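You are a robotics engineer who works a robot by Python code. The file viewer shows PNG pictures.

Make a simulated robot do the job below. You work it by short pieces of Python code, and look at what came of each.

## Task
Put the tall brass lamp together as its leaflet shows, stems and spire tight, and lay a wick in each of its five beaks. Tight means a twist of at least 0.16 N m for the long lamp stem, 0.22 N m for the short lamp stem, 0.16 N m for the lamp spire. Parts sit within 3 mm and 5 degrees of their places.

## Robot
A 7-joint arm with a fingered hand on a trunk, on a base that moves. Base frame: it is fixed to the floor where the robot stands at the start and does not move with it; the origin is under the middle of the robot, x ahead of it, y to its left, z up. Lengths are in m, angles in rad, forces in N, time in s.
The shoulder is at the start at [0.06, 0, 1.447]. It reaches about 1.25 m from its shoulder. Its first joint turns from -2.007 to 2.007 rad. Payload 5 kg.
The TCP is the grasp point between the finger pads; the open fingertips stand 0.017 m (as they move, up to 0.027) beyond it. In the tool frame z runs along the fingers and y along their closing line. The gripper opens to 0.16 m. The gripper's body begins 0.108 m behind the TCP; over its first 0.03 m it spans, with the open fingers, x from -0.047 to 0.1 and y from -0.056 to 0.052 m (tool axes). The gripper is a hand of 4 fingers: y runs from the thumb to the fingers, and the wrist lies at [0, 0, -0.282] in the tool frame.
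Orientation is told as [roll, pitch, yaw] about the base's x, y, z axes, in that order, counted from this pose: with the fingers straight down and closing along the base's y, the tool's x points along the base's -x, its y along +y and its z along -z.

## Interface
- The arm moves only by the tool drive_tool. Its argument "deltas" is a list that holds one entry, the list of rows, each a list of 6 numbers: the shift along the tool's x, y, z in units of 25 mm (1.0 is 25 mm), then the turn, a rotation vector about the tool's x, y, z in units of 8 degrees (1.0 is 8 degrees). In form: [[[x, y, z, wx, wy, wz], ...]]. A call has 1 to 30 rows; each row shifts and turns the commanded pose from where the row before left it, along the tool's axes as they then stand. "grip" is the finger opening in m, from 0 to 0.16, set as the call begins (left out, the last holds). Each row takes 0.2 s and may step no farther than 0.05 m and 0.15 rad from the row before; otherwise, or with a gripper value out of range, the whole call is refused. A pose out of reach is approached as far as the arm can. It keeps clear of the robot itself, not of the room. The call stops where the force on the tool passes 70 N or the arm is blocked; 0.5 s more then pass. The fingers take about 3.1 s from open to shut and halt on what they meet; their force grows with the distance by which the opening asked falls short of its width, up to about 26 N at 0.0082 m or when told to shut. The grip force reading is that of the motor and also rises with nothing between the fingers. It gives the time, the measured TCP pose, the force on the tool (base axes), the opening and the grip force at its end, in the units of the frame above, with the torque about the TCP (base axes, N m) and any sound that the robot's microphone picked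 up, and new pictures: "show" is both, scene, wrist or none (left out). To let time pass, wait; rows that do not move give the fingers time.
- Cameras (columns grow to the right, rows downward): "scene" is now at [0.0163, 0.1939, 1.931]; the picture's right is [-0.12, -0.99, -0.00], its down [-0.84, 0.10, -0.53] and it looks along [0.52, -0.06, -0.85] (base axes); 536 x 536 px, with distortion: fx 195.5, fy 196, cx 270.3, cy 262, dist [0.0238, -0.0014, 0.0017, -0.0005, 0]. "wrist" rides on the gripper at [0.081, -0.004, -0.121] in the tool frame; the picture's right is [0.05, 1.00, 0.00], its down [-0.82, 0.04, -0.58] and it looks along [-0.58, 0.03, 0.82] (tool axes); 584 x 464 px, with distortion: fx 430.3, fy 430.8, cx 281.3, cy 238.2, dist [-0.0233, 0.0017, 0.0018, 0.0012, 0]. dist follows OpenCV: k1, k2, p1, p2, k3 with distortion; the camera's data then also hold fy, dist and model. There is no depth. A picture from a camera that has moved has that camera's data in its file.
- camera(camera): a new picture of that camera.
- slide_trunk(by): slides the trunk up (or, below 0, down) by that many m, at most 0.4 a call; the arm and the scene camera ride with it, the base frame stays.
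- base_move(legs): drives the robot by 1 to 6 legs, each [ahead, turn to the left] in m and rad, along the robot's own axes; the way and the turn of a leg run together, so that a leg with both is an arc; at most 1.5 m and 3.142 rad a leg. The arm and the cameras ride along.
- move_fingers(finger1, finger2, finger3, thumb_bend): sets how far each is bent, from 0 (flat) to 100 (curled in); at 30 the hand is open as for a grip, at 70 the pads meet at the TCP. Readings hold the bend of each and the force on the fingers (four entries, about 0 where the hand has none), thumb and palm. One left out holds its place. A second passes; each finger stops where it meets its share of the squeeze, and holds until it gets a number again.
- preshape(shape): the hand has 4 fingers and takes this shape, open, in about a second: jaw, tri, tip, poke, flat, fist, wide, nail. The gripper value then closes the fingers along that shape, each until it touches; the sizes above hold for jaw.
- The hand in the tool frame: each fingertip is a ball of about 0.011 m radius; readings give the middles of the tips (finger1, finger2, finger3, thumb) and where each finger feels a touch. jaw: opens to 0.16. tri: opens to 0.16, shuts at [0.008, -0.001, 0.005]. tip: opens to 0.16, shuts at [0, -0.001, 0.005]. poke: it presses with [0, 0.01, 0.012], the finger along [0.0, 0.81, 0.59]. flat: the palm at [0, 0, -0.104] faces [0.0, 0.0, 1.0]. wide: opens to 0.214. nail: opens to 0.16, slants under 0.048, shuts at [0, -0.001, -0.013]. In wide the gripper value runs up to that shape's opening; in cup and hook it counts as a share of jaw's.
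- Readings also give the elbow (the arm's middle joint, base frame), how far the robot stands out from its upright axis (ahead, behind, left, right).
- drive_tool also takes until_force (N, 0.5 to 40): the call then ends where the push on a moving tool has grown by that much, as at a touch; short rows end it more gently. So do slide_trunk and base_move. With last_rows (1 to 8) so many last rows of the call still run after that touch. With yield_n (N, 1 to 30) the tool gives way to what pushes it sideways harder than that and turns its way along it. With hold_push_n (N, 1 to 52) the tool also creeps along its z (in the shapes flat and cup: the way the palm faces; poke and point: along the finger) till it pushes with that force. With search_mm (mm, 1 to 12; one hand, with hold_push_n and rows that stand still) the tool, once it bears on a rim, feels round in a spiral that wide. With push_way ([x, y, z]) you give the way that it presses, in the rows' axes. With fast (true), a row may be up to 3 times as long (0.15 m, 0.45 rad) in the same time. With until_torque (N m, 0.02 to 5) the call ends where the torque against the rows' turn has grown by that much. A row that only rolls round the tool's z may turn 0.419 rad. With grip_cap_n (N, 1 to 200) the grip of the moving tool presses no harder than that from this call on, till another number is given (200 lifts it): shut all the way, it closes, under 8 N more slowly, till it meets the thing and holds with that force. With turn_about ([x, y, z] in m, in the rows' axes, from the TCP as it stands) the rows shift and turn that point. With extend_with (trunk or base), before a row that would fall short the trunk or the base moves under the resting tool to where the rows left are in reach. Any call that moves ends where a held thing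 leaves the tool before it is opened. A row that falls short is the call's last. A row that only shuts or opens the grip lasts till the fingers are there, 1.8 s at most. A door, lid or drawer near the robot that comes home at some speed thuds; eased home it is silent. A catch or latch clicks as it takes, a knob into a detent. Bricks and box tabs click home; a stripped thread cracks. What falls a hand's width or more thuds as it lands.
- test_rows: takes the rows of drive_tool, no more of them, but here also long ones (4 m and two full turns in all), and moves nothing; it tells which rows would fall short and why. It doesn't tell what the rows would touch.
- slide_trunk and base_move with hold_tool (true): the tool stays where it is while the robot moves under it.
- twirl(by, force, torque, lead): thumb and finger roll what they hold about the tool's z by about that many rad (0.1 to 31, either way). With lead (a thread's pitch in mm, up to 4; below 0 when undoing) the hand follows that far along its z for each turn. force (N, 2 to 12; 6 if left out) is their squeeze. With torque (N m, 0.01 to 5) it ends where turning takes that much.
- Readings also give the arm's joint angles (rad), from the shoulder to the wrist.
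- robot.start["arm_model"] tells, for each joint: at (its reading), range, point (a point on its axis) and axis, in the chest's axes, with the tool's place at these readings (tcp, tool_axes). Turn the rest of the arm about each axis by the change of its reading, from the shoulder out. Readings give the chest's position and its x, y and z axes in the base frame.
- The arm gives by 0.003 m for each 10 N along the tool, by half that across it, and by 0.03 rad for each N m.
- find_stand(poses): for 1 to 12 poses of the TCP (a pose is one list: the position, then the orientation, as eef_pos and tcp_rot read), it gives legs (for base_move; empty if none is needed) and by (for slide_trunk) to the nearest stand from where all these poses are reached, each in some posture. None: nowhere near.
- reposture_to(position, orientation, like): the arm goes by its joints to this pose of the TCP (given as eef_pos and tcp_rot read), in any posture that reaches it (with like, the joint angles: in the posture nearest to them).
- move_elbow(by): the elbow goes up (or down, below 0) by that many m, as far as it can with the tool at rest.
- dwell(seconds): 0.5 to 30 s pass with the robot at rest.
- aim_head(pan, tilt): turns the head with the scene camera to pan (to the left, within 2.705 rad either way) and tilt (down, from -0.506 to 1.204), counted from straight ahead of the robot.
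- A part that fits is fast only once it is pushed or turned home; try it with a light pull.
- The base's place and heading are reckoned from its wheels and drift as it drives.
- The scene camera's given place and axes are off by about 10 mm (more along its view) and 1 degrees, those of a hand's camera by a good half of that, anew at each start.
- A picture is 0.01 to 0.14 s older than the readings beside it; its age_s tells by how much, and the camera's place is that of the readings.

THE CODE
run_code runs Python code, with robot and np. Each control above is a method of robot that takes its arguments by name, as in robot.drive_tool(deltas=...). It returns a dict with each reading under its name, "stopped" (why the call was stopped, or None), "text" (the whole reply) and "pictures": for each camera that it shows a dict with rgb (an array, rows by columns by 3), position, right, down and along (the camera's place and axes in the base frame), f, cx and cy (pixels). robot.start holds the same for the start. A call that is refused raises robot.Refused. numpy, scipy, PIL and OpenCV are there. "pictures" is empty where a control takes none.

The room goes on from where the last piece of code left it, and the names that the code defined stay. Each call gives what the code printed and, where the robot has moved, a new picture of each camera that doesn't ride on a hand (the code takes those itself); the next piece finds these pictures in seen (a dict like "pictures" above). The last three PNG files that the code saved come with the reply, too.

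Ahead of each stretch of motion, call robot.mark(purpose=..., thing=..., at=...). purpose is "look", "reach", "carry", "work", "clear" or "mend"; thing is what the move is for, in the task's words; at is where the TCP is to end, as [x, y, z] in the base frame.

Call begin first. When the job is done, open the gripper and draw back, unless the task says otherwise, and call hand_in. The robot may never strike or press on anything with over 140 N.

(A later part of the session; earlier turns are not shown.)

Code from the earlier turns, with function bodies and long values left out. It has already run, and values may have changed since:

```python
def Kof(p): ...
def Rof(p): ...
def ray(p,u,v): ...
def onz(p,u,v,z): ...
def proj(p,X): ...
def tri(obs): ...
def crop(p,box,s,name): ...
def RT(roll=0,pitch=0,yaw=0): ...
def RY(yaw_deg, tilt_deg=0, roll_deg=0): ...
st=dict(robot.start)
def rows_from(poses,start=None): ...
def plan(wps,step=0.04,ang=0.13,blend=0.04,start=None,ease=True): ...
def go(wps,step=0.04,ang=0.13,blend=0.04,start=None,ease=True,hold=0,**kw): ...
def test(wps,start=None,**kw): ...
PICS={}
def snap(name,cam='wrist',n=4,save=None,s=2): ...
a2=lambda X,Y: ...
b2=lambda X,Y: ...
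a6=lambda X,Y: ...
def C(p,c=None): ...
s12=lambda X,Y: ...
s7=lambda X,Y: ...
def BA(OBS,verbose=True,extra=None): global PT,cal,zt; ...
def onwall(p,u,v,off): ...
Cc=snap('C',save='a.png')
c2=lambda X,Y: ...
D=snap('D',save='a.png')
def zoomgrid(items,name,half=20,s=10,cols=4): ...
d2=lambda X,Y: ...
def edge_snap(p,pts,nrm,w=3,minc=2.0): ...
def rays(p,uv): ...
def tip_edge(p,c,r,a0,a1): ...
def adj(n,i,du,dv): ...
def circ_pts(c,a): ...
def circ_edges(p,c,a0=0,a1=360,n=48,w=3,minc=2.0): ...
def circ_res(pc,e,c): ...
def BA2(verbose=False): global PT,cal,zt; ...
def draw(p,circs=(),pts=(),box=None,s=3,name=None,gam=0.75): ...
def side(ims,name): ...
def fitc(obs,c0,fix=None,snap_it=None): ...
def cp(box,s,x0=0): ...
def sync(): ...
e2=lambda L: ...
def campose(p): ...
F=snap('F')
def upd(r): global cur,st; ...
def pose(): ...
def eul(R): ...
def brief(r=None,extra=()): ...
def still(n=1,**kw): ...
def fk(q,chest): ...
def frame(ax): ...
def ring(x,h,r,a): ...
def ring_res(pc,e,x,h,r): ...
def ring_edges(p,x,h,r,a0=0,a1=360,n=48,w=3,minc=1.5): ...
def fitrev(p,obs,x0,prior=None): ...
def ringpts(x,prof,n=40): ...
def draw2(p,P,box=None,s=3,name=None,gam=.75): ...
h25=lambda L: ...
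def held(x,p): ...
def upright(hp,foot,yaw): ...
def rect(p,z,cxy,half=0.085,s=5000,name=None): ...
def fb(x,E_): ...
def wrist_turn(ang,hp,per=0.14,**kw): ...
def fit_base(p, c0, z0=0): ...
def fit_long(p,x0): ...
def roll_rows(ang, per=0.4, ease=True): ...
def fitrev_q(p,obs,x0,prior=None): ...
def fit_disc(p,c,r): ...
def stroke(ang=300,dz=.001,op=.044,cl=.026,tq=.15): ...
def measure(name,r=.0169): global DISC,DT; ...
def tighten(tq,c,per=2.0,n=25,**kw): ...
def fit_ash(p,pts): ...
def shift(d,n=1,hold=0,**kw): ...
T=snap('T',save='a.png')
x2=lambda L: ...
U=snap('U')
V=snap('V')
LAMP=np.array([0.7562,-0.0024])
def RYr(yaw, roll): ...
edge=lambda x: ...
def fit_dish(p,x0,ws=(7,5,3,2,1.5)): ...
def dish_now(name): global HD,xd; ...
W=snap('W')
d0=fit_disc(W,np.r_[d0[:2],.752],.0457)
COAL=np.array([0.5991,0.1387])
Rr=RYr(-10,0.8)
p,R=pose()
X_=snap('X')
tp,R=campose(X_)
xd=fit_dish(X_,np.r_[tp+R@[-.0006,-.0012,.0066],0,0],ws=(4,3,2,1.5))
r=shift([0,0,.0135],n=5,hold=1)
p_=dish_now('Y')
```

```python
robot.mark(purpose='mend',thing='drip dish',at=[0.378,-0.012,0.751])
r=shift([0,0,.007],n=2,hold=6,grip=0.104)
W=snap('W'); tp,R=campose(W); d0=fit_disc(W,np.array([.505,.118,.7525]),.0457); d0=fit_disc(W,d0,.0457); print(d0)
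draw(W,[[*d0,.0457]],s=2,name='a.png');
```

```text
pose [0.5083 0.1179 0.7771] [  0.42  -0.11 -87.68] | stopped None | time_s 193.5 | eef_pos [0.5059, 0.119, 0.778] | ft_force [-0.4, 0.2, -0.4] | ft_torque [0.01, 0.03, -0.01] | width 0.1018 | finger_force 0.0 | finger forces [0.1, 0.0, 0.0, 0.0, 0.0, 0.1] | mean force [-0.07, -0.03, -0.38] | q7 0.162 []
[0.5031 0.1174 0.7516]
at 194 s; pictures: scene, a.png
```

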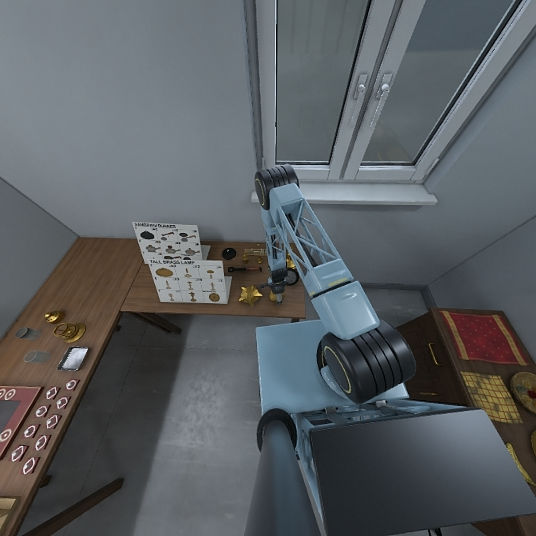

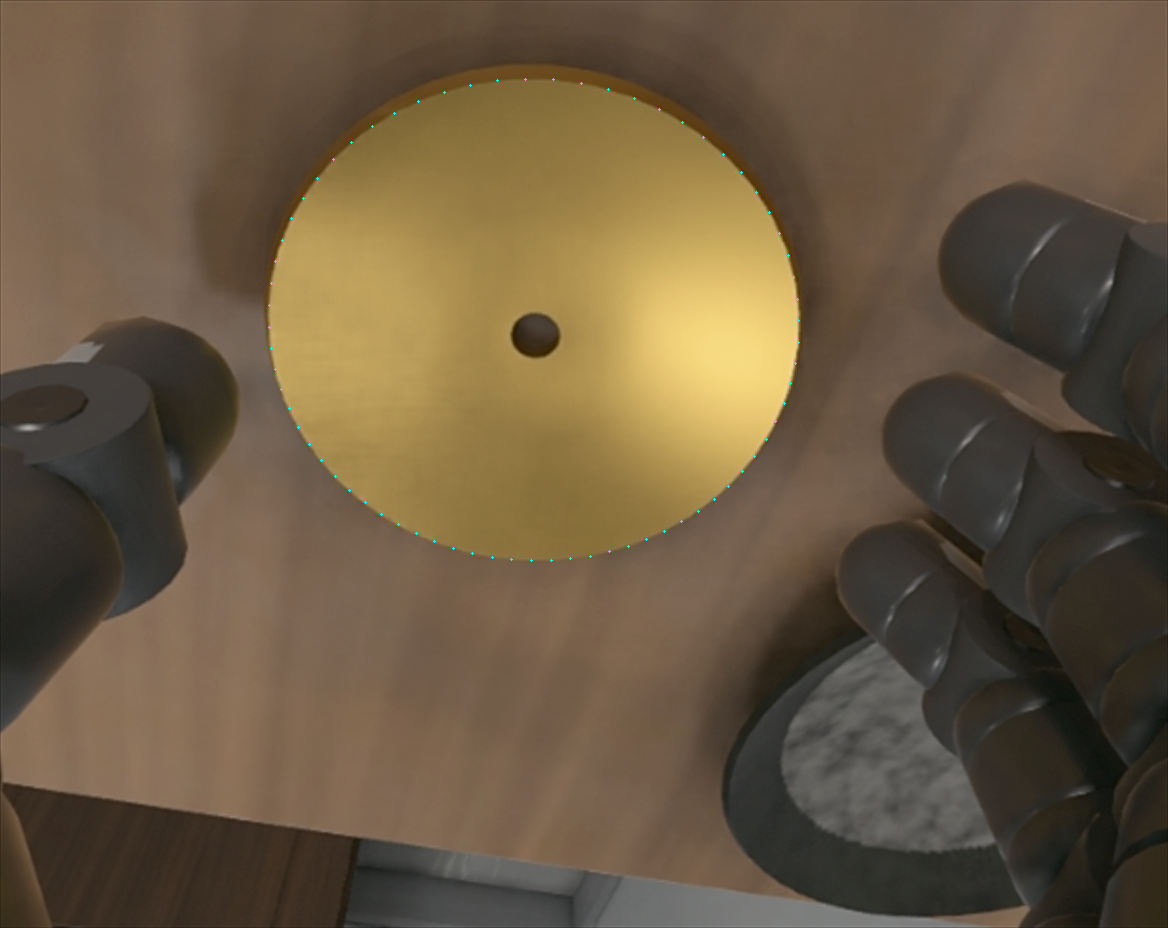

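```python
cur=campose(W); Rr=RYr(-86,0.8)
go([((d0[0],d0[1],0.772),Rr),((d0[0],d0[1],0.765),Rr)],step=.008,blend=.002,ease=False)
r=shift([0,0,-.012],n=4,until_force=3)
r=still(6,grip=0.0,grip_cap_n=3,hold_push_n=1.5); print(r['finger forces'])
uu=np.array([np.cos(np.radians(-9.2)),np.sin(np.radians(-9.2))]); vv=np.array([-uu[1],uu[0]]); CORN=np.array([0.347,-0.034])
p,R=pose(); q=CORN+.052*(uu+vv); print(q)
go([((0.462,0.078,p[2]),RYr(-35,.8)),((q[0],q[1],p[2]),RYr(35.8,.8))],step=.01,ang=.12,blend=.02,hold_push_n=1.5,grip=0.07); print(st['finger forces'])
X_=snap('X'); tp,R=campose(X_); xd=fit_dish(X_,np.r_[tp+R@[-.0006,-.0012,.0066],0,0],ws=(4,3,2,1.5))
edgepts=lambda c:[[*(c+t*d),.7405] for d in (uu,vv) for t in np.arange(0,.2,.005)]
draw2(X_,np.vstack([ringpts(xd,[(0,.0457)],80),edgepts(CORN)]),s=2,name='a.png');
```

```text
pose [0.5022 0.1198 0.7655] [  0.91  -0.17 -86.16] | stopped None | time_s 194.4 | eef_pos [0.502, 0.118, 0.7665] | ft_force [0.0, 0.4, -0.9] | ft_torque [-0.02, -0.03, 0.0] | width 0.1018 | finger_force 0.1 | q7 0.152 []
pose [0.5035 0.1181 0.7587] [  0.81  -0.23 -86.06] | stopped stopped in row 4: the force on the tool changed by as much as was asked; the commanded pose now lies on the row's line, as far along as the tool got | time_s 195.7 | eef_pos [0.503, 0.1188, 0.7579] | ft_force [0.4, 0.1, 0.7] | ft_torque [-0.02, 0.08, 0.0] | width 0.1019 | finger_force 0.1 | finger forces [0.0, 0.0, 0.0, 0.0, 0.9, 0.1] | mean force None | q7 0.152 []
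pose [0.5036 0.1191 0.7582] [  1.04  -0.29 -86.19] | stopped None | time_s 198.7 | eef_pos [0.5026, 0.1189, 0.7582] | ft_force [-0.9, -0.6, 1.2] | ft_torque [-0.01, -0.01, 0.0] | width 0.0812 | finger_force 2.9 | q7 0.152 []
[0.9, 0.8, 1.3, 0.0, 2.7, 0.0]
[0.4066 0.009 ]
pose [0.406  0.0081 0.7582] [ 1.13  0.18 36.44] | stopped None | time_s 203.1 | eef_pos [0.4047, 0.0096, 0.7583] | ft_force [0.6, 0.1, 1.1] | ft_torque [-0.02, -0.05, -0.02] | width 0.0809 | finger_force 3.8 | q7 -0.99 []
[0.9, 0.9, 2.1, 0.1, 3.9, 0.0]
dish [0.4066 0.0082 0.7521 0.0003 0.0044] in tool (array([-0.0005, -0.0004,  0.0062]), array([ 0.0003,  0.023 , -0.9997]))
at 203 s; pictures: scene, a.png
```

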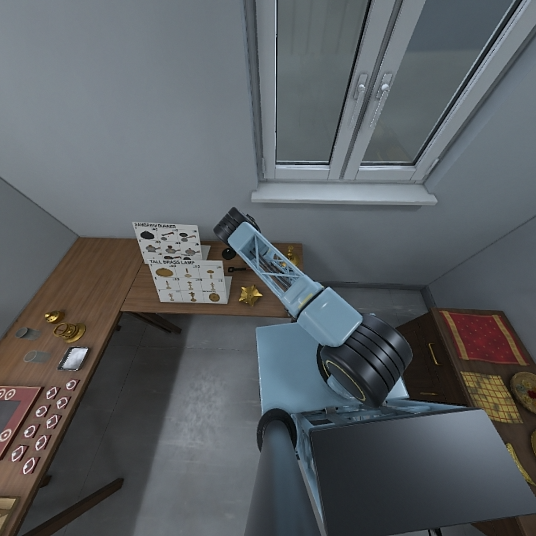

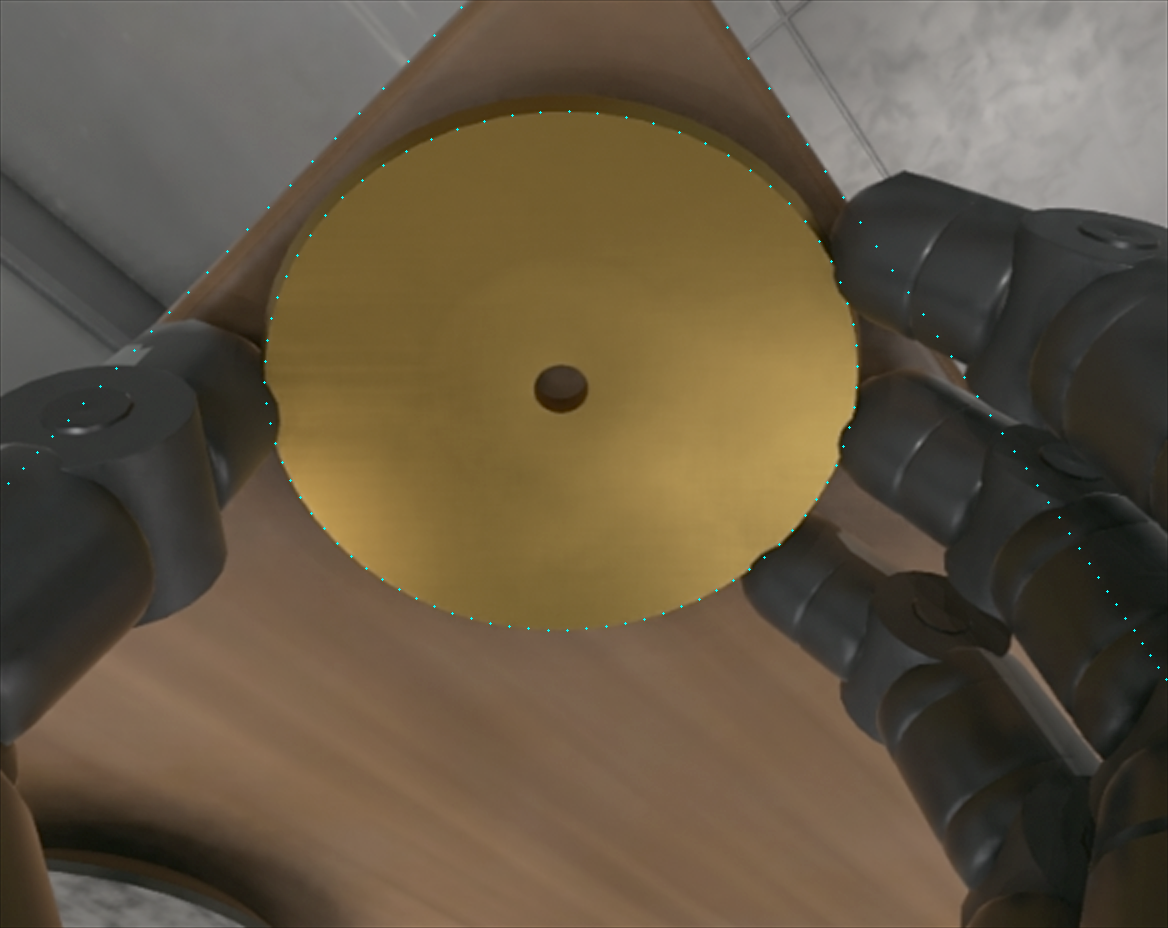

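```python
cur=campose(X_); p,R=pose(); q=CORN+.0235*(uu+vv); d=np.r_[q-xd[:2],0.0003]; print(d)
r=shift(d,n=7)
X_=snap('X'); tp,R=campose(X_); xd=fit_dish(X_,np.r_[tp+R@[-.0006,-.0006,.0063],0,0],ws=(4,3,2,1.5)); print('inside',(xd[:2]-CORN)@uu,(xd[:2]-CORN)@vv)
draw2(X_,np.vstack([ringpts(xd,[(0,.0457)],80),edgepts(CORN)]),s=2,name='a.png');
```

```text
[-0.0326 -0.0227  0.0003]
pose [ 0.3729 -0.0145  0.7572] [ 1.14  0.33 36.17] | stopped None | time_s 204.8 | eef_pos [0.3731, -0.0143, 0.7582] | ft_force [0.6, 1.1, 0.9] | ft_torque [0.0, 0.03, 0.0] | width 0.0809 | finger_force 3.0 | finger forces [1.1, 1.0, 1.4, 0.1, 2.7, 0.0] | mean force None | q7 -1.052 []
dish [ 0.3734 -0.0144  0.751   0.0014  0.0061] in tool (array([-0.0006, -0.0004,  0.0062]), array([ 0.001 ,  0.024 , -0.9997]))
inside 0.022980546716666477 0.023548719579000208
at 205 s; pictures: scene, a.png
```

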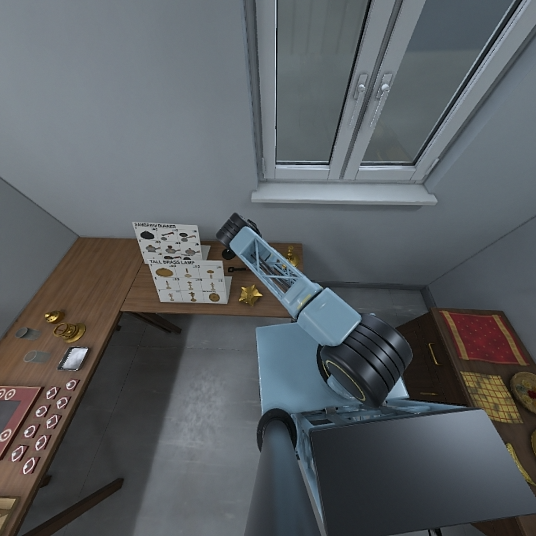

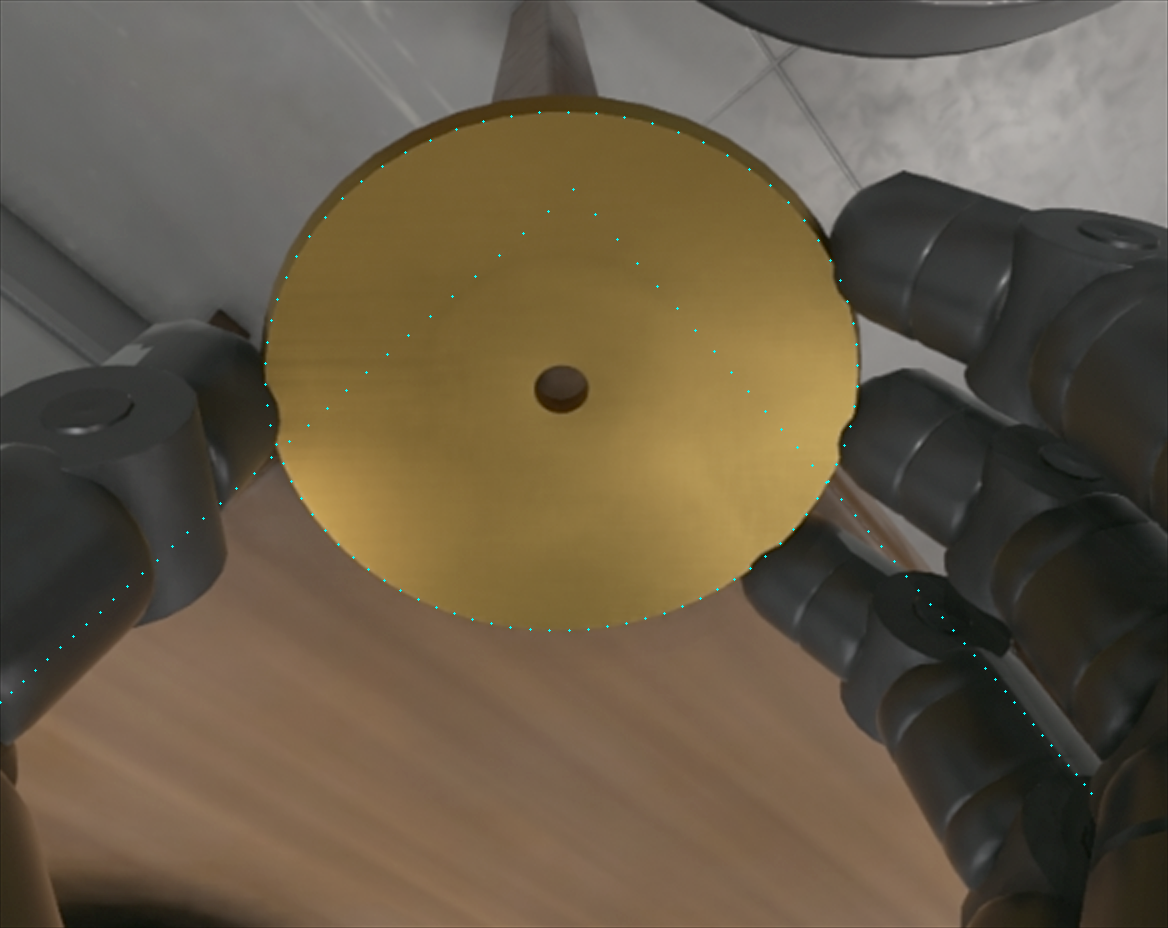

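```python
print(st['bend'])
r=upd(robot.move_fingers(finger1=48,finger2=43,finger3=25,thumb_bend=43)); brief(extra=('bend','fingertips','finger forces'))
r=shift([0,0,-.0068],n=4,until_force=2.5); print(r['bend'],r['fingertips'])
X_=snap('X'); xd=fit_dish(X_,xd,ws=(5,4,3,2,1.5))
draw2(X_,np.vstack([ringpts(xd,[(0,.0457)],80),edgepts(CORN)]),s=2,name='a.png');
```

```text
[52.0, 48.0, 53.0, 48.0]
pose [ 0.373  -0.0143  0.7571] [ 1.14  0.38 36.13] | stopped None | time_s 206.1 | eef_pos [0.3733, -0.0142, 0.758] | ft_force [0.2, -0.1, 0.6] | ft_torque [-0.01, 0.01, 0.02] | width 0.1087 | finger_force 0.0 | bend [49.0, 44.0, 49.0, 45.0] | fingertips [[0.0298, 0.0531, 0.0056], [-0.0006, 0.0625, 0.0055], [-0.0299, 0.0524, 0.006], [0.0004, -0.0665, 0.0037]] | finger forces [0.0, 0.1, 0.0, 0.1, 0.0, 0.0] | q7 -1.051 []
pose [ 0.3732 -0.016   0.7586] [ 1.23  0.37 36.12] | stopped stopped in row 2: the force on the tool changed by as much as was asked; the commanded pose now lies on the row's line, as far along as the tool got | time_s 207.0 | eef_pos [0.3728, -0.0152, 0.7582] | ft_force [-0.1, -0.9, 0.4] | ft_torque [0.03, 0.02, -0.01] | width 0.1108 | finger_force 0.4 | finger forces [0.1, 0.0, 0.2, 0.0, 0.0, 0.0] | mean force None | q7 -1.051 []
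[48.0, 43.0, 45.0, 44.0] [[0.0298, 0.0545, 0.0069], [0.0009, 0.0634, 0.0059], [-0.0298, 0.0599, 0.0064], [0.0, -0.0671, 0.0038]]
dish [ 0.374  -0.016   0.7531  0.0012  0.0055] in tool (array([-0.0007, -0.0006,  0.0055]), array([ 0.0022,  0.0252, -0.9997]))
at 207 s; pictures: scene, a.png
```

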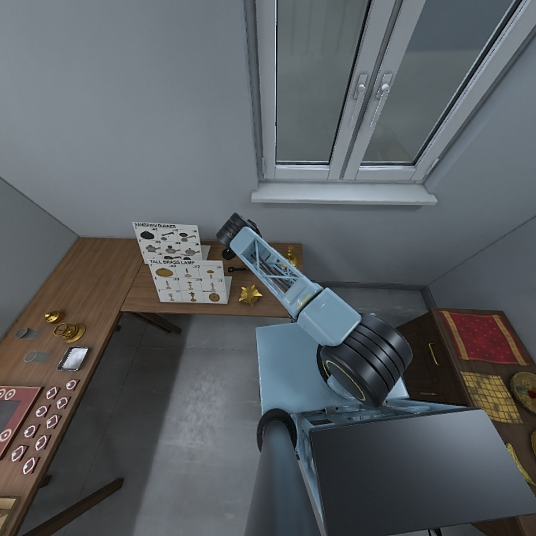

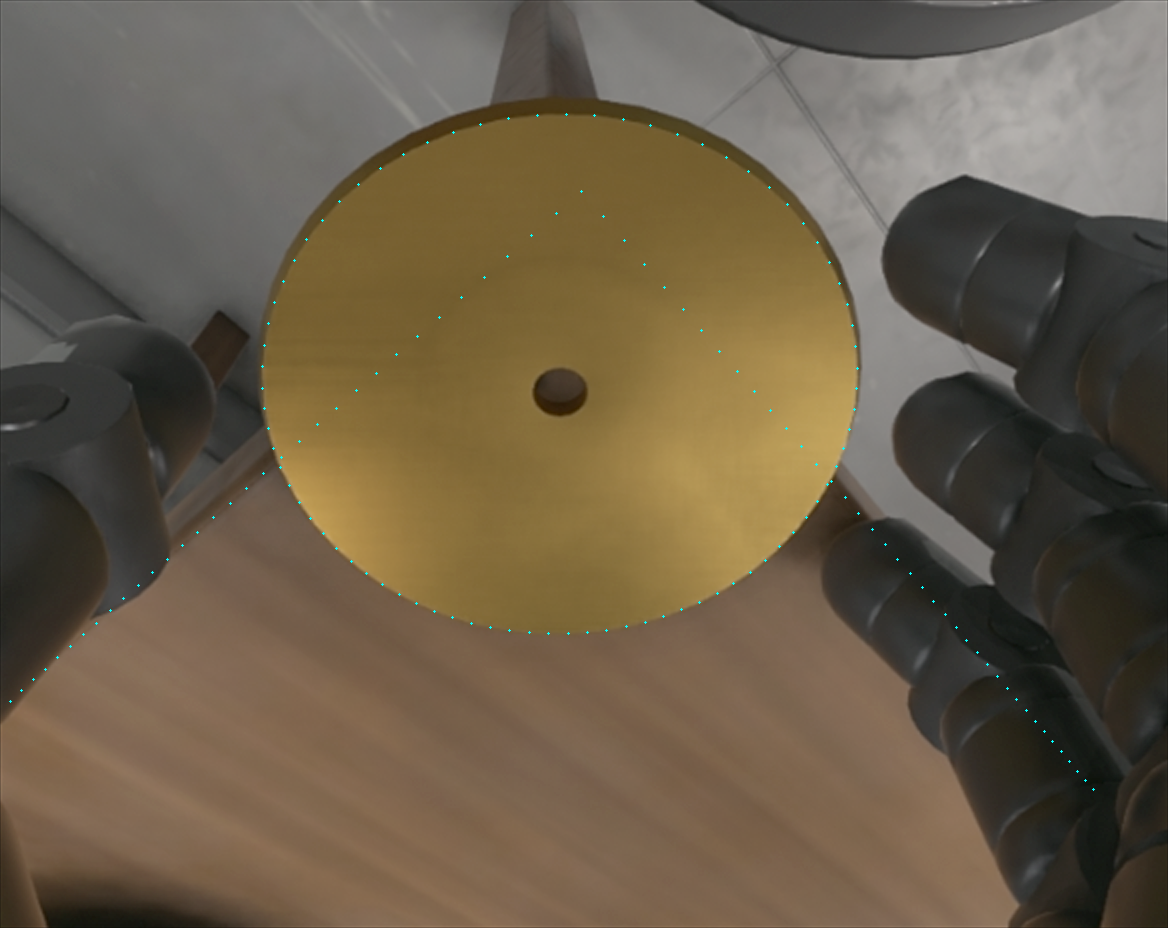

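```python
r=shift([0,0,.0008],n=1,grip_cap_n=14)
r=upd(robot.move_fingers(finger1=48,finger2=43,finger3=22,thumb_bend=44)); brief(extra=('bend','fingertips','finger forces'))
if r['bend'][2]>27:
    r=upd(robot.dwell(seconds=1)); brief(extra=('bend','fingertips','finger forces'))
```

```text
pose [ 0.3733 -0.0147  0.7589] [ 1.18  0.22 36.13] | stopped None | time_s 207.7 | eef_pos [0.3715, -0.0153, 0.7593] | ft_force [-0.3, -0.4, 0.1] | ft_torque [0.0, 0.01, -0.01] | width 0.1099 | finger_force 0.1 | finger forces [0.0, 0.1, 0.1, 0.0, 0.1, 0.1] | mean force None | q7 -1.052 []
pose [ 0.3733 -0.0146  0.7589] [ 1.18  0.22 36.13] | stopped None | time_s 209.0 | eef_pos [0.3715, -0.0152, 0.7592] | ft_force [0.7, 0.2, -0.3] | ft_torque [0.01, -0.02, -0.03] | width 0.1079 | finger_force 0.0 | bend [48.0, 43.0, 34.0, 43.0] | fingertips [[0.0298, 0.0545, 0.0069], [0.0009, 0.0634, 0.0059], [-0.0304, 0.082, 0.006], [-0.0001, -0.0646, 0.0037]] | finger forces [0.0, 0.0, 0.1, 0.0, 0.0, 0.0] | q7 -1.052 []
pose [ 0.3731 -0.0147  0.7589] [ 1.18  0.23 36.13] | stopped None | time_s 210.0 | eef_pos [0.3715, -0.0152, 0.7592] | ft_force [0.6, 1.4, 0.3] | ft_torque [0.02, -0.03, 0.0] | width 0.1079 | finger_force 0.0 | bend [48.0, 43.0, 29.0, 43.0] | fingertips [[0.0298, 0.0545, 0.0069], [0.0009, 0.0634, 0.0059], [-0.0303, 0.0916, 0.0053], [-0.0001, -0.0646, 0.0037]] | finger forces [0.0, 0.0, 0.0, 0.1, 0.0, 0.1] | q7 -1.052 []
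at 210 s; pictures: scene
```

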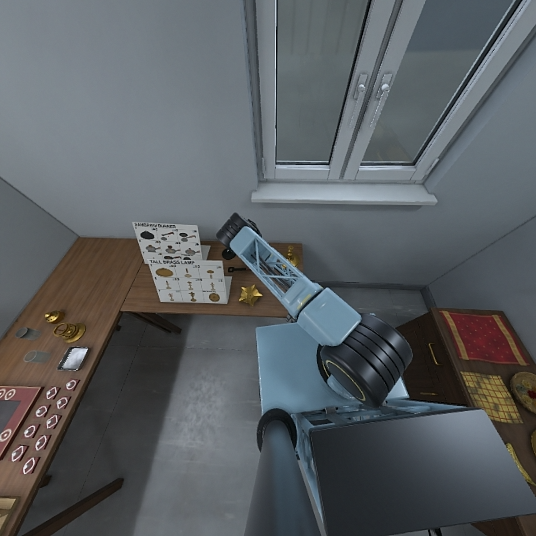

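```python
r=shift([0,0,-.0072],n=4,until_force=3)
X_=snap('X'); xd=fit_dish(X_,xd,ws=(5,4,3,2,1.5))
draw2(X_,np.vstack([ringpts(xd,[(0,.0457)],80)]),s=2,name='a.png');
```

```text
pose [ 0.3737 -0.0144  0.7529] [ 1.12  0.22 36.12] | stopped None | time_s 211.3 | eef_pos [0.3714, -0.0136, 0.7523] | ft_force [-0.1, 0.1, 0.1] | ft_torque [0.02, 0.03, 0.0] | width 0.108 | finger_force 0.0 | finger forces [0.0, 0.1, 0.0, 0.1, 0.1, 0.0] | mean force None | q7 -1.051 []
dish [ 0.3734 -0.0154  0.7542 -0.0197 -0.0109] in tool (array([ 0.0009, -0.0006, -0.0013]), array([ 0.0262,  0.0223, -0.9994]))
at 211 s; pictures: scene, a.png
```

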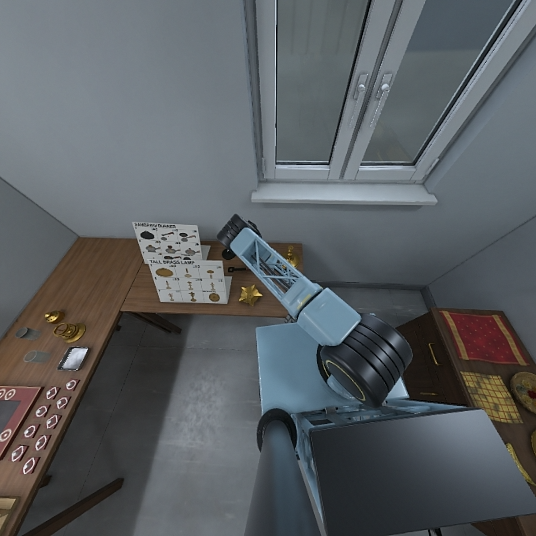

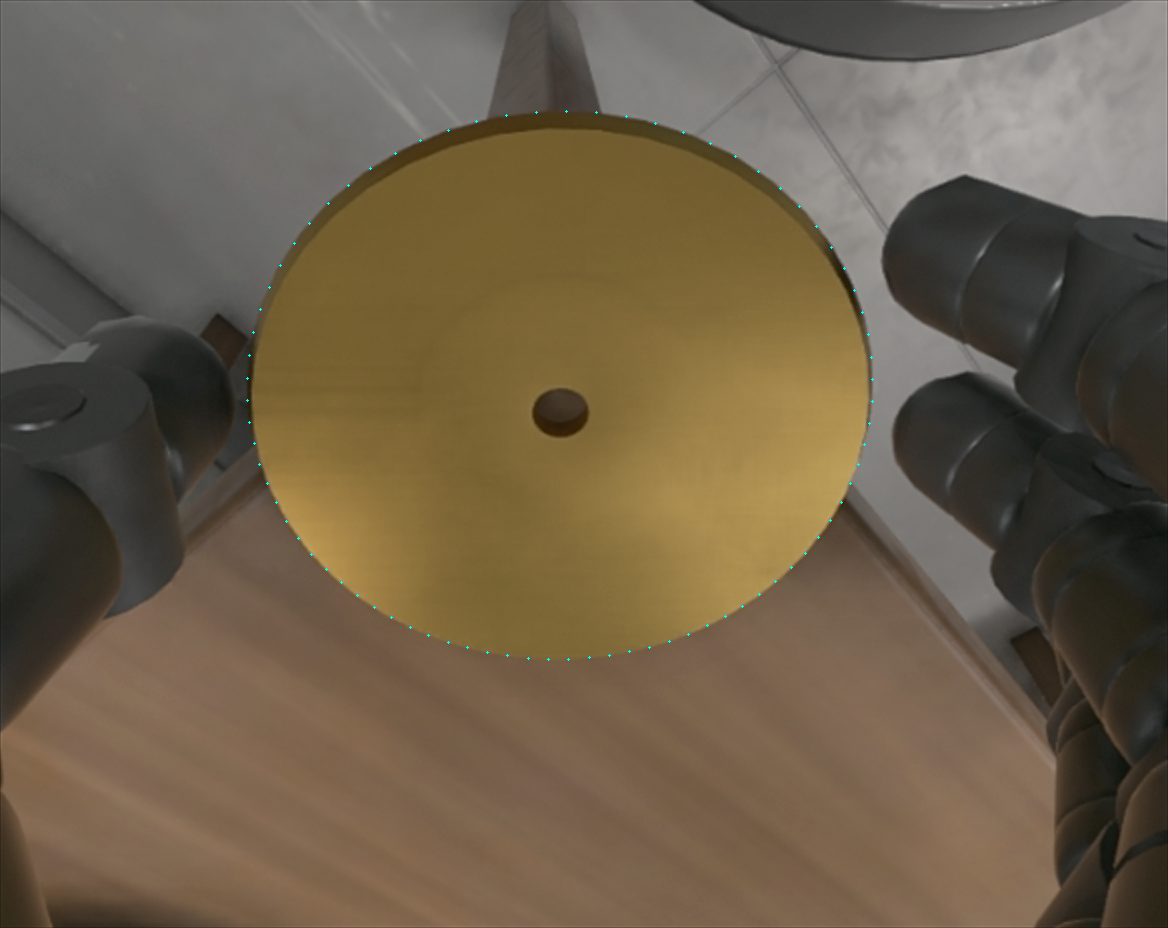

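```python
r=shift([0,0,-.001],n=1)
r=upd(robot.move_fingers(finger2=53,thumb_bend=53)); brief(extra=('bend','fingertips','finger forces','touch'))
r=upd(robot.dwell(seconds=0.5)); brief(extra=('bend','fingertips','finger forces','touch'))
X_=snap('X'); tp,R=campose(X_); xd=fit_dish(X_,np.r_[tp+R@[-.0007,-.0006,-.0015],0,0],ws=(3,2,1.5))
draw2(X_,np.vstack([ringpts(xd,[(0,.0457)],80)]),s=2,name='a.png');
```

```text
pose [ 0.3735 -0.0152  0.7506] [ 1.05  0.22 36.15] | stopped None | time_s 211.9 | eef_pos [0.3721, -0.0144, 0.7499] | ft_force [-0.3, -0.6, -0.4] | ft_torque [-0.01, -0.02, -0.01] | width 0.1078 | finger_force 0.1 | finger forces [0.0, 0.0, 0.0, 0.0, 0.1, 0.0] | mean force None | q7 -1.051 []
pose [ 0.3727 -0.014   0.75  ] [ 1.08  0.19 36.  ] | stopped None | time_s 213.2 | eef_pos [0.3726, -0.0146, 0.7504] | ft_force [0.6, -2.8, 0.1] | ft_torque [0.01, -0.04, -0.07] | width 0.0906 | finger_force 9.3 | bend [48.0, 47.0, 22.0, 54.0] | fingertips [[0.0298, 0.0545, 0.0069], [0.0007, 0.0571, 0.0072], [-0.0298, 0.1008, 0.0014], [0.0003, -0.0468, 0.0047]] | finger forces [0.0, 7.6, 0.0, 0.0, 10.3, 0.0] | touch [None, [-0.0003, 0.052, -0.0015], None, [-0.002, -0.0394, -0.0009]] | q7 -1.051 []
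pose [ 0.3725 -0.0138  0.75  ] [ 1.09  0.19 35.99] | stopped None | time_s 213.7 | eef_pos [0.3724, -0.0143, 0.7504] | ft_force [0.5, -2.6, 0.3] | ft_torque [-0.07, -0.02, -0.07] | width 0.0909 | finger_force 8.3 | bend [48.0, 47.0, 22.0, 53.0] | fingertips [[0.0298, 0.0545, 0.0069], [0.0007, 0.0571, 0.0072], [-0.0298, 0.1008, 0.0014], [0.0003, -0.0468, 0.0041]] | finger forces [0.0, 6.9, 0.0, 0.0, 9.1, 0.1] | touch [None, [-0.0002, 0.0517, -0.0004], None, [-0.0021, -0.039, -0.0016]] | q7 -1.051 []
dish [ 0.373  -0.0139  0.7535  0.0437 -0.0101] in tool (array([-0.0002, -0.0004, -0.0035]), array([-0.026 , -0.0148, -0.9996]))
at 214 s; pictures: scene, a.png
```

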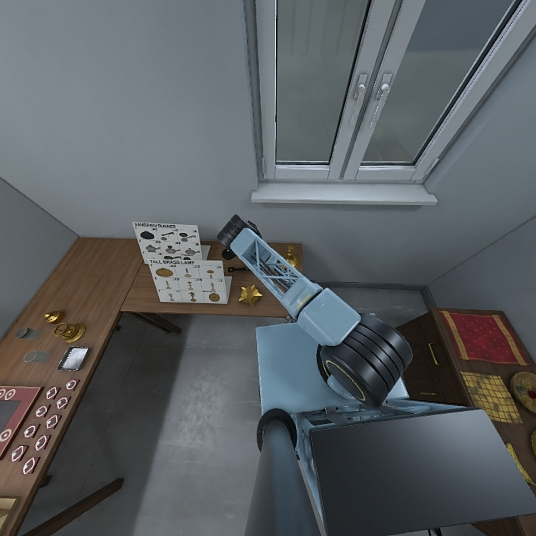

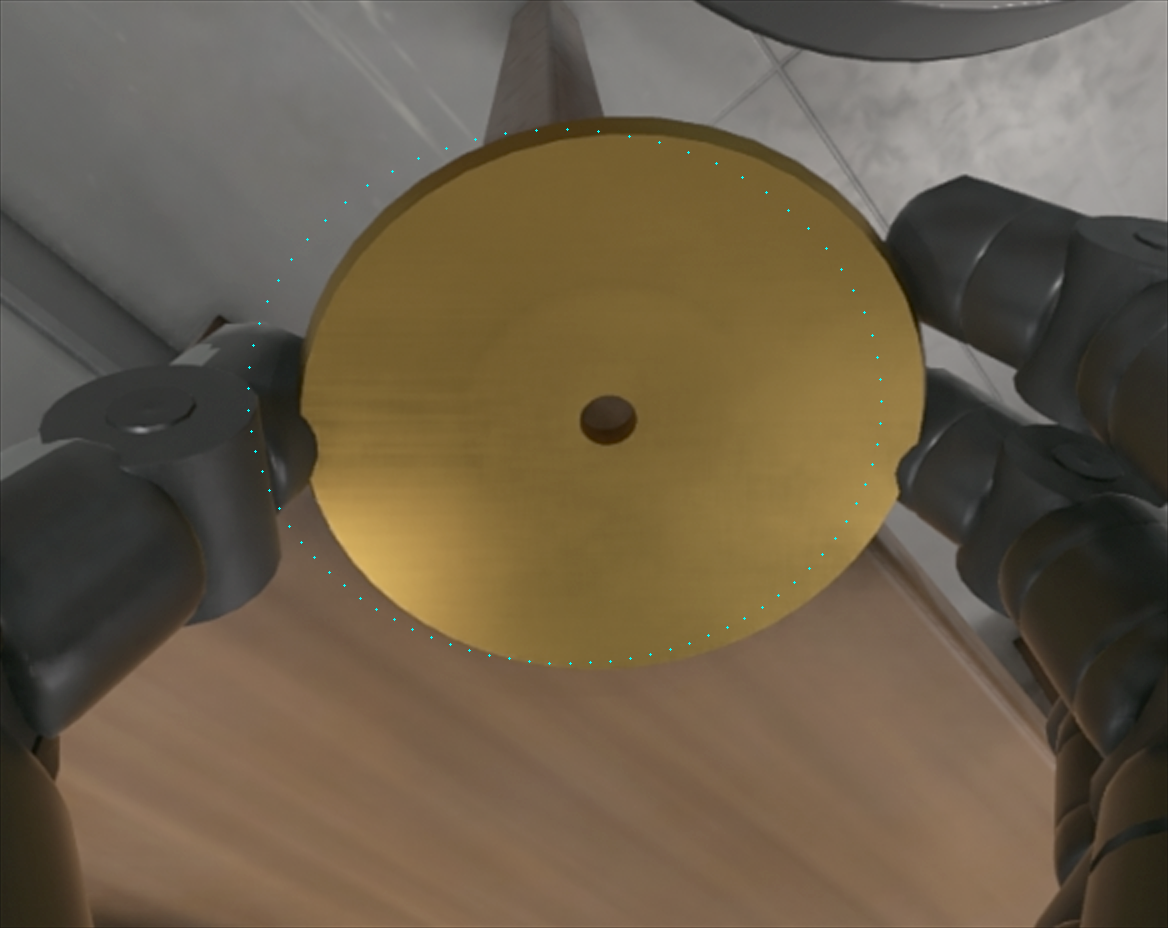

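```python
xd=fit_dish(X_,np.r_[tp+R@[-.0007,.0063,-.0018],0,0],ws=(3,2,1.5)); HD=held(xd,X_)
p,R=pose(); w_=(uu+vv)/np.sqrt(2)
go([(p+[0,0,.015],R),(p+np.r_[.075*w_,.018],R)],step=.006,blend=.003); print(st['finger forces'],st.get('touch'),st['bend'])
p_=dish_now('Y'); draw2(p_,ringpts(xd,[(0,.0457)],80),s=2,name='a.png');
```

```text
dish [ 0.3691 -0.0073  0.7524 -0.0132  0.0101] in tool (array([-0.001 ,  0.0073, -0.0023]), array([ 0.0081,  0.035 , -0.9994]))
pose [0.4331 0.0305 0.7693] [ 1.1   0.28 36.11] | stopped None | time_s 217.3 | eef_pos [0.4329, 0.0309, 0.7702] | ft_force [0.7, 0.0, -2.5] | ft_torque [-0.02, 0.02, -0.02] | width 0.0905 | finger_force 8.0 | q7 -0.935 []
[0.0, 7.7, 0.1, 0.0, 8.0, 0.0] [None, [0.0001, 0.0518, -0.0008], None, [0.0006, -0.0372, -0.0047]] [48.0, 47.0, 22.0, 53.0]
dish [ 0.4295  0.0371  0.7719 -0.0155  0.0116] in tool (array([-0.001 ,  0.0075, -0.0024]), array([ 0.0105,  0.0376, -0.9992]))
finger side z -0.0007382835845460944
at 217 s; pictures: scene, a.png
```

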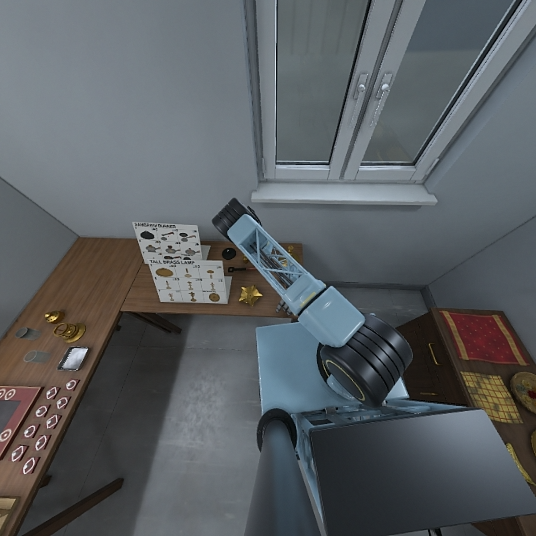

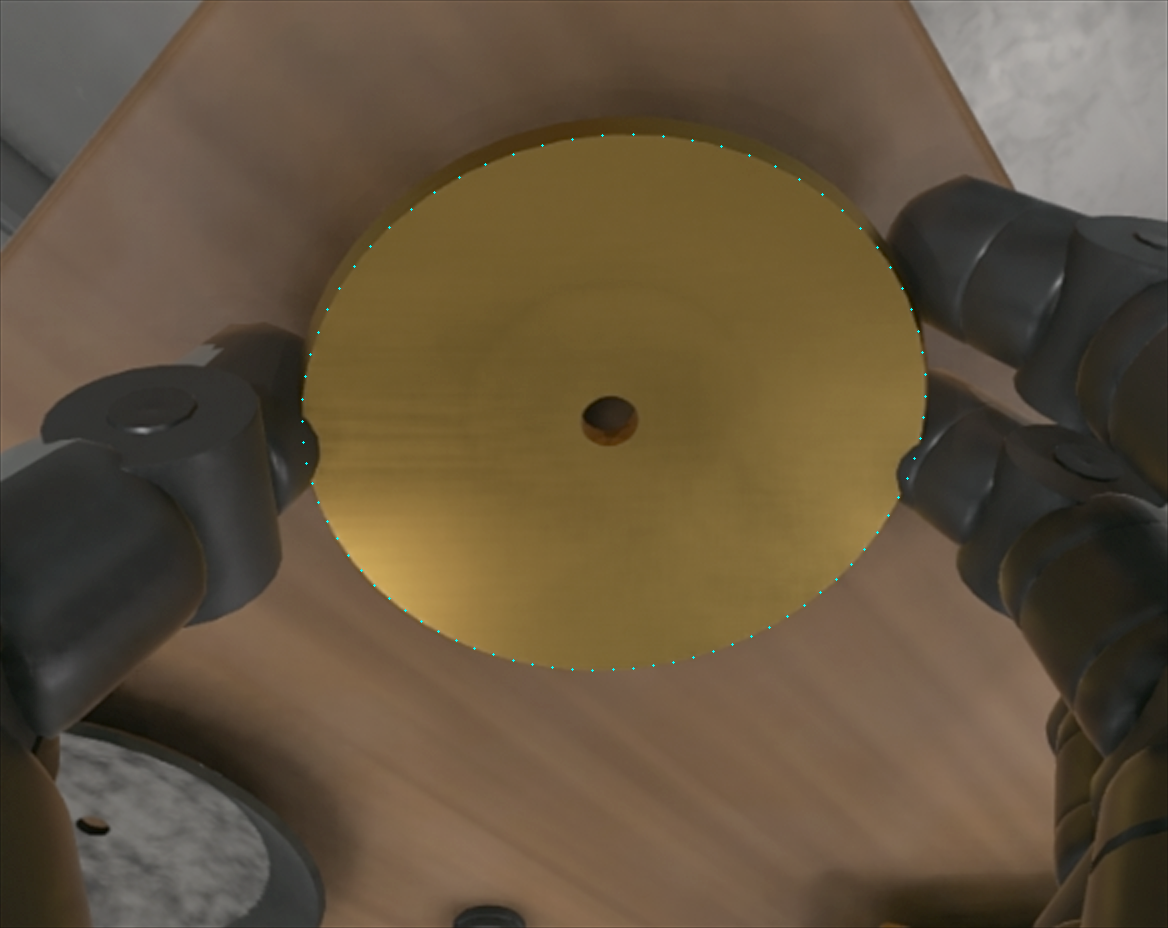

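```python
r=upd(robot.move_fingers(finger1=49,finger3=48.5)); brief(extra=('bend','finger forces'))
if r['bend'][2]<46:
    r=upd(robot.dwell(seconds=1.2)); brief(extra=('bend','fingertips','finger forces','touch'))
p_=dish_now('Y'); draw2(p_,ringpts(xd,[(0,.0457)],80),s=2,name='a.png');
```

```text
pose [0.4332 0.0305 0.7693] [ 1.11  0.24 36.1 ] | stopped None | time_s 218.5 | eef_pos [0.433, 0.0309, 0.7701] | ft_force [-0.3, 0.7, -2.3] | ft_torque [0.0, 0.0, -0.03] | width 0.0874 | finger_force 8.9 | bend [49.0, 46.0, 33.0, 54.0] | finger forces [0.1, 8.6, 0.0, 0.1, 8.9, 0.1] | q7 -0.935 []
pose [0.4331 0.0305 0.7693] [ 1.1   0.24 36.1 ] | stopped None | time_s 219.7 | eef_pos [0.433, 0.0309, 0.7701] | ft_force [-0.7, -0.2, -3.0] | ft_torque [0.01, -0.03, 0.0] | width 0.0873 | finger_force 8.6 | bend [49.0, 46.0, 33.0, 54.0] | fingertips [[0.0301, 0.0522, 0.0064], [-0.0001, 0.058, 0.0066], [-0.0303, 0.0848, 0.0083], [0.0, -0.0442, 0.0059]] | finger forces [0.2, 8.5, 0.0, 0.1, 8.9, 0.0] | touch [None, [0.0002, 0.0539, -0.0014], None, [0.0006, -0.0369, -0.0035]] | q7 -0.935 []
dish [ 0.4289  0.038   0.7719 -0.0175  0.0073] in tool (array([-0.001 ,  0.0086, -0.0025]), array([ 0.0141,  0.0354, -0.9993]))
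finger side z -0.0008713049591972139
at 220 s; pictures: scene, a.png
```

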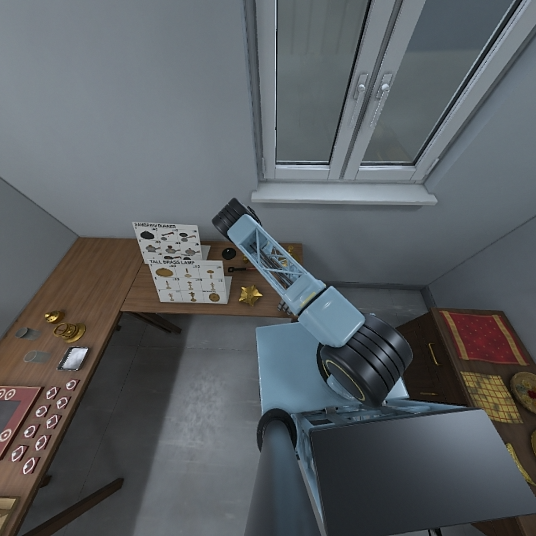

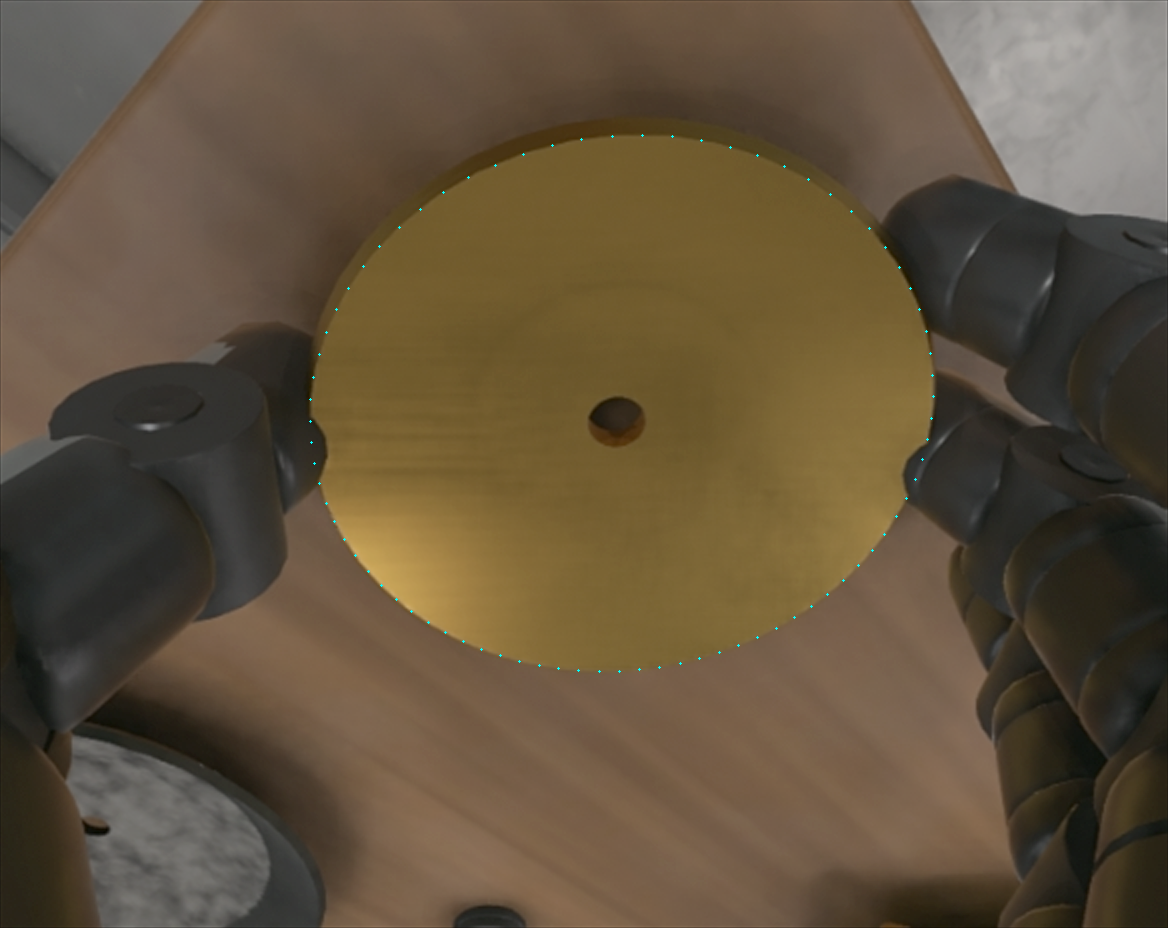

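```python
for i in range(2):
    r=upd(robot.move_fingers(finger3=48.5)); brief(extra=('bend','finger forces'))
    if r['bend'][2]>=47: break
p_=dish_now('Y'); print(r['fingertips'],r.get('touch')); draw2(p_,ringpts(xd,[(0,.0457)],80),s=2,name='a.png');
```

```text
pose [0.4332 0.0304 0.7693] [ 1.12  0.24 36.1 ] | stopped None | time_s 220.7 | eef_pos [0.433, 0.031, 0.7701] | ft_force [0.3, -0.8, -3.2] | ft_torque [-0.01, -0.04, 0.0] | width 0.0897 | finger_force 7.2 | bend [49.0, 47.0, 36.0, 52.0] | finger forces [0.1, 7.2, 0.0, 0.1, 7.2, 0.0] | q7 -0.935 []
pose [0.4332 0.0304 0.7693] [ 1.11  0.24 36.1 ] | stopped None | time_s 221.6 | eef_pos [0.433, 0.0309, 0.7701] | ft_force [-0.2, 0.1, -1.8] | ft_torque [-0.01, -0.01, 0.02] | width 0.0893 | finger_force 7.4 | bend [49.0, 47.0, 39.0, 54.0] | finger forces [0.1, 7.5, 0.0, 0.0, 7.8, 0.0] | q7 -0.935 []
dish [ 0.4299  0.0366  0.7716 -0.0201 -0.0095] in tool (array([-0.0009,  0.007 , -0.0022]), array([ 0.026 ,  0.0235, -0.9994]))
finger side z -0.0011338073899092376
[[0.0301, 0.0522, 0.0064], [-0.0004, 0.0567, 0.0071], [-0.0302, 0.0709, 0.0086], [-0.0002, -0.0472, 0.0043]] [None, [-0.0001, 0.0518, -0.0013], None, [-0.0002, -0.0388, -0.0029]]
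at 222 s; pictures: scene, a.png
```

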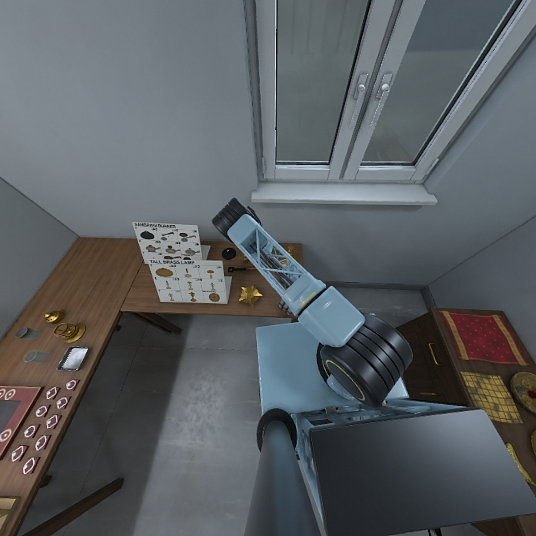

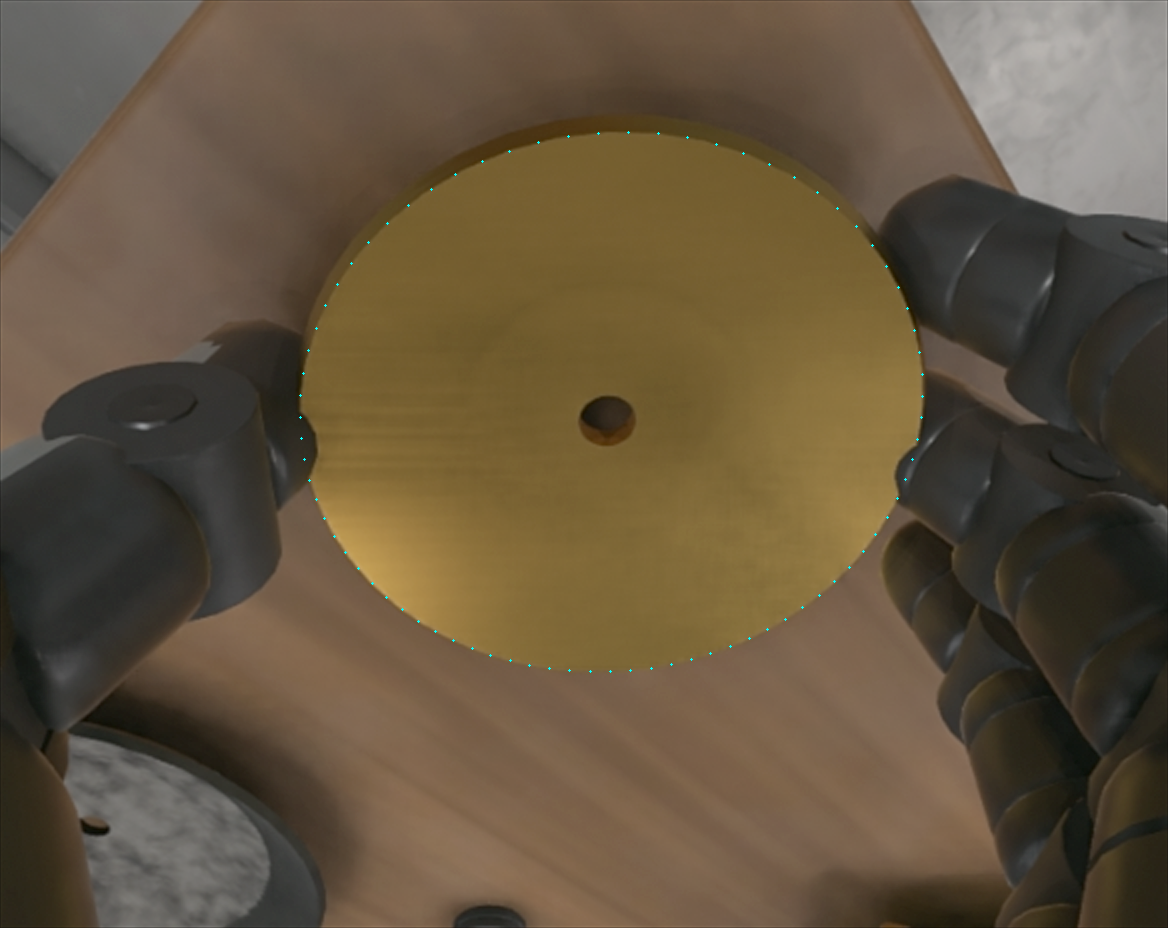

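```python
robot.mark(purpose='carry',thing='drip dish',at=[LAMP[0],LAMP[1],0.903])
p,R=pose()
go([((0.485,0.045,0.812),R)],step=.016); print(st['finger forces'],st.get('touch'))
p_=dish_now('Y')
```

```text
pose [0.4863 0.0451 0.8102] [ 1.19  0.19 36.14] | stopped None | time_s 223.4 | eef_pos [0.4854, 0.0445, 0.811] | ft_force [-0.3, -0.8, -3.2] | ft_torque [-0.01, -0.02, 0.02] | width 0.0892 | finger_force 7.3 | q7 -0.815 []
[0.1, 7.5, 0.1, 0.1, 7.9, 0.0] [None, [0.0002, 0.0514, -0.0016], None, [-0.0002, -0.0387, -0.0031]]
dish [ 0.4828  0.0513  0.8125 -0.0197 -0.0134] in tool (array([-0.0009,  0.0071, -0.0021]), array([ 0.0271,  0.0217, -0.9994]))
finger side z -0.0011749957956921789
at 223 s; pictures: scene
```

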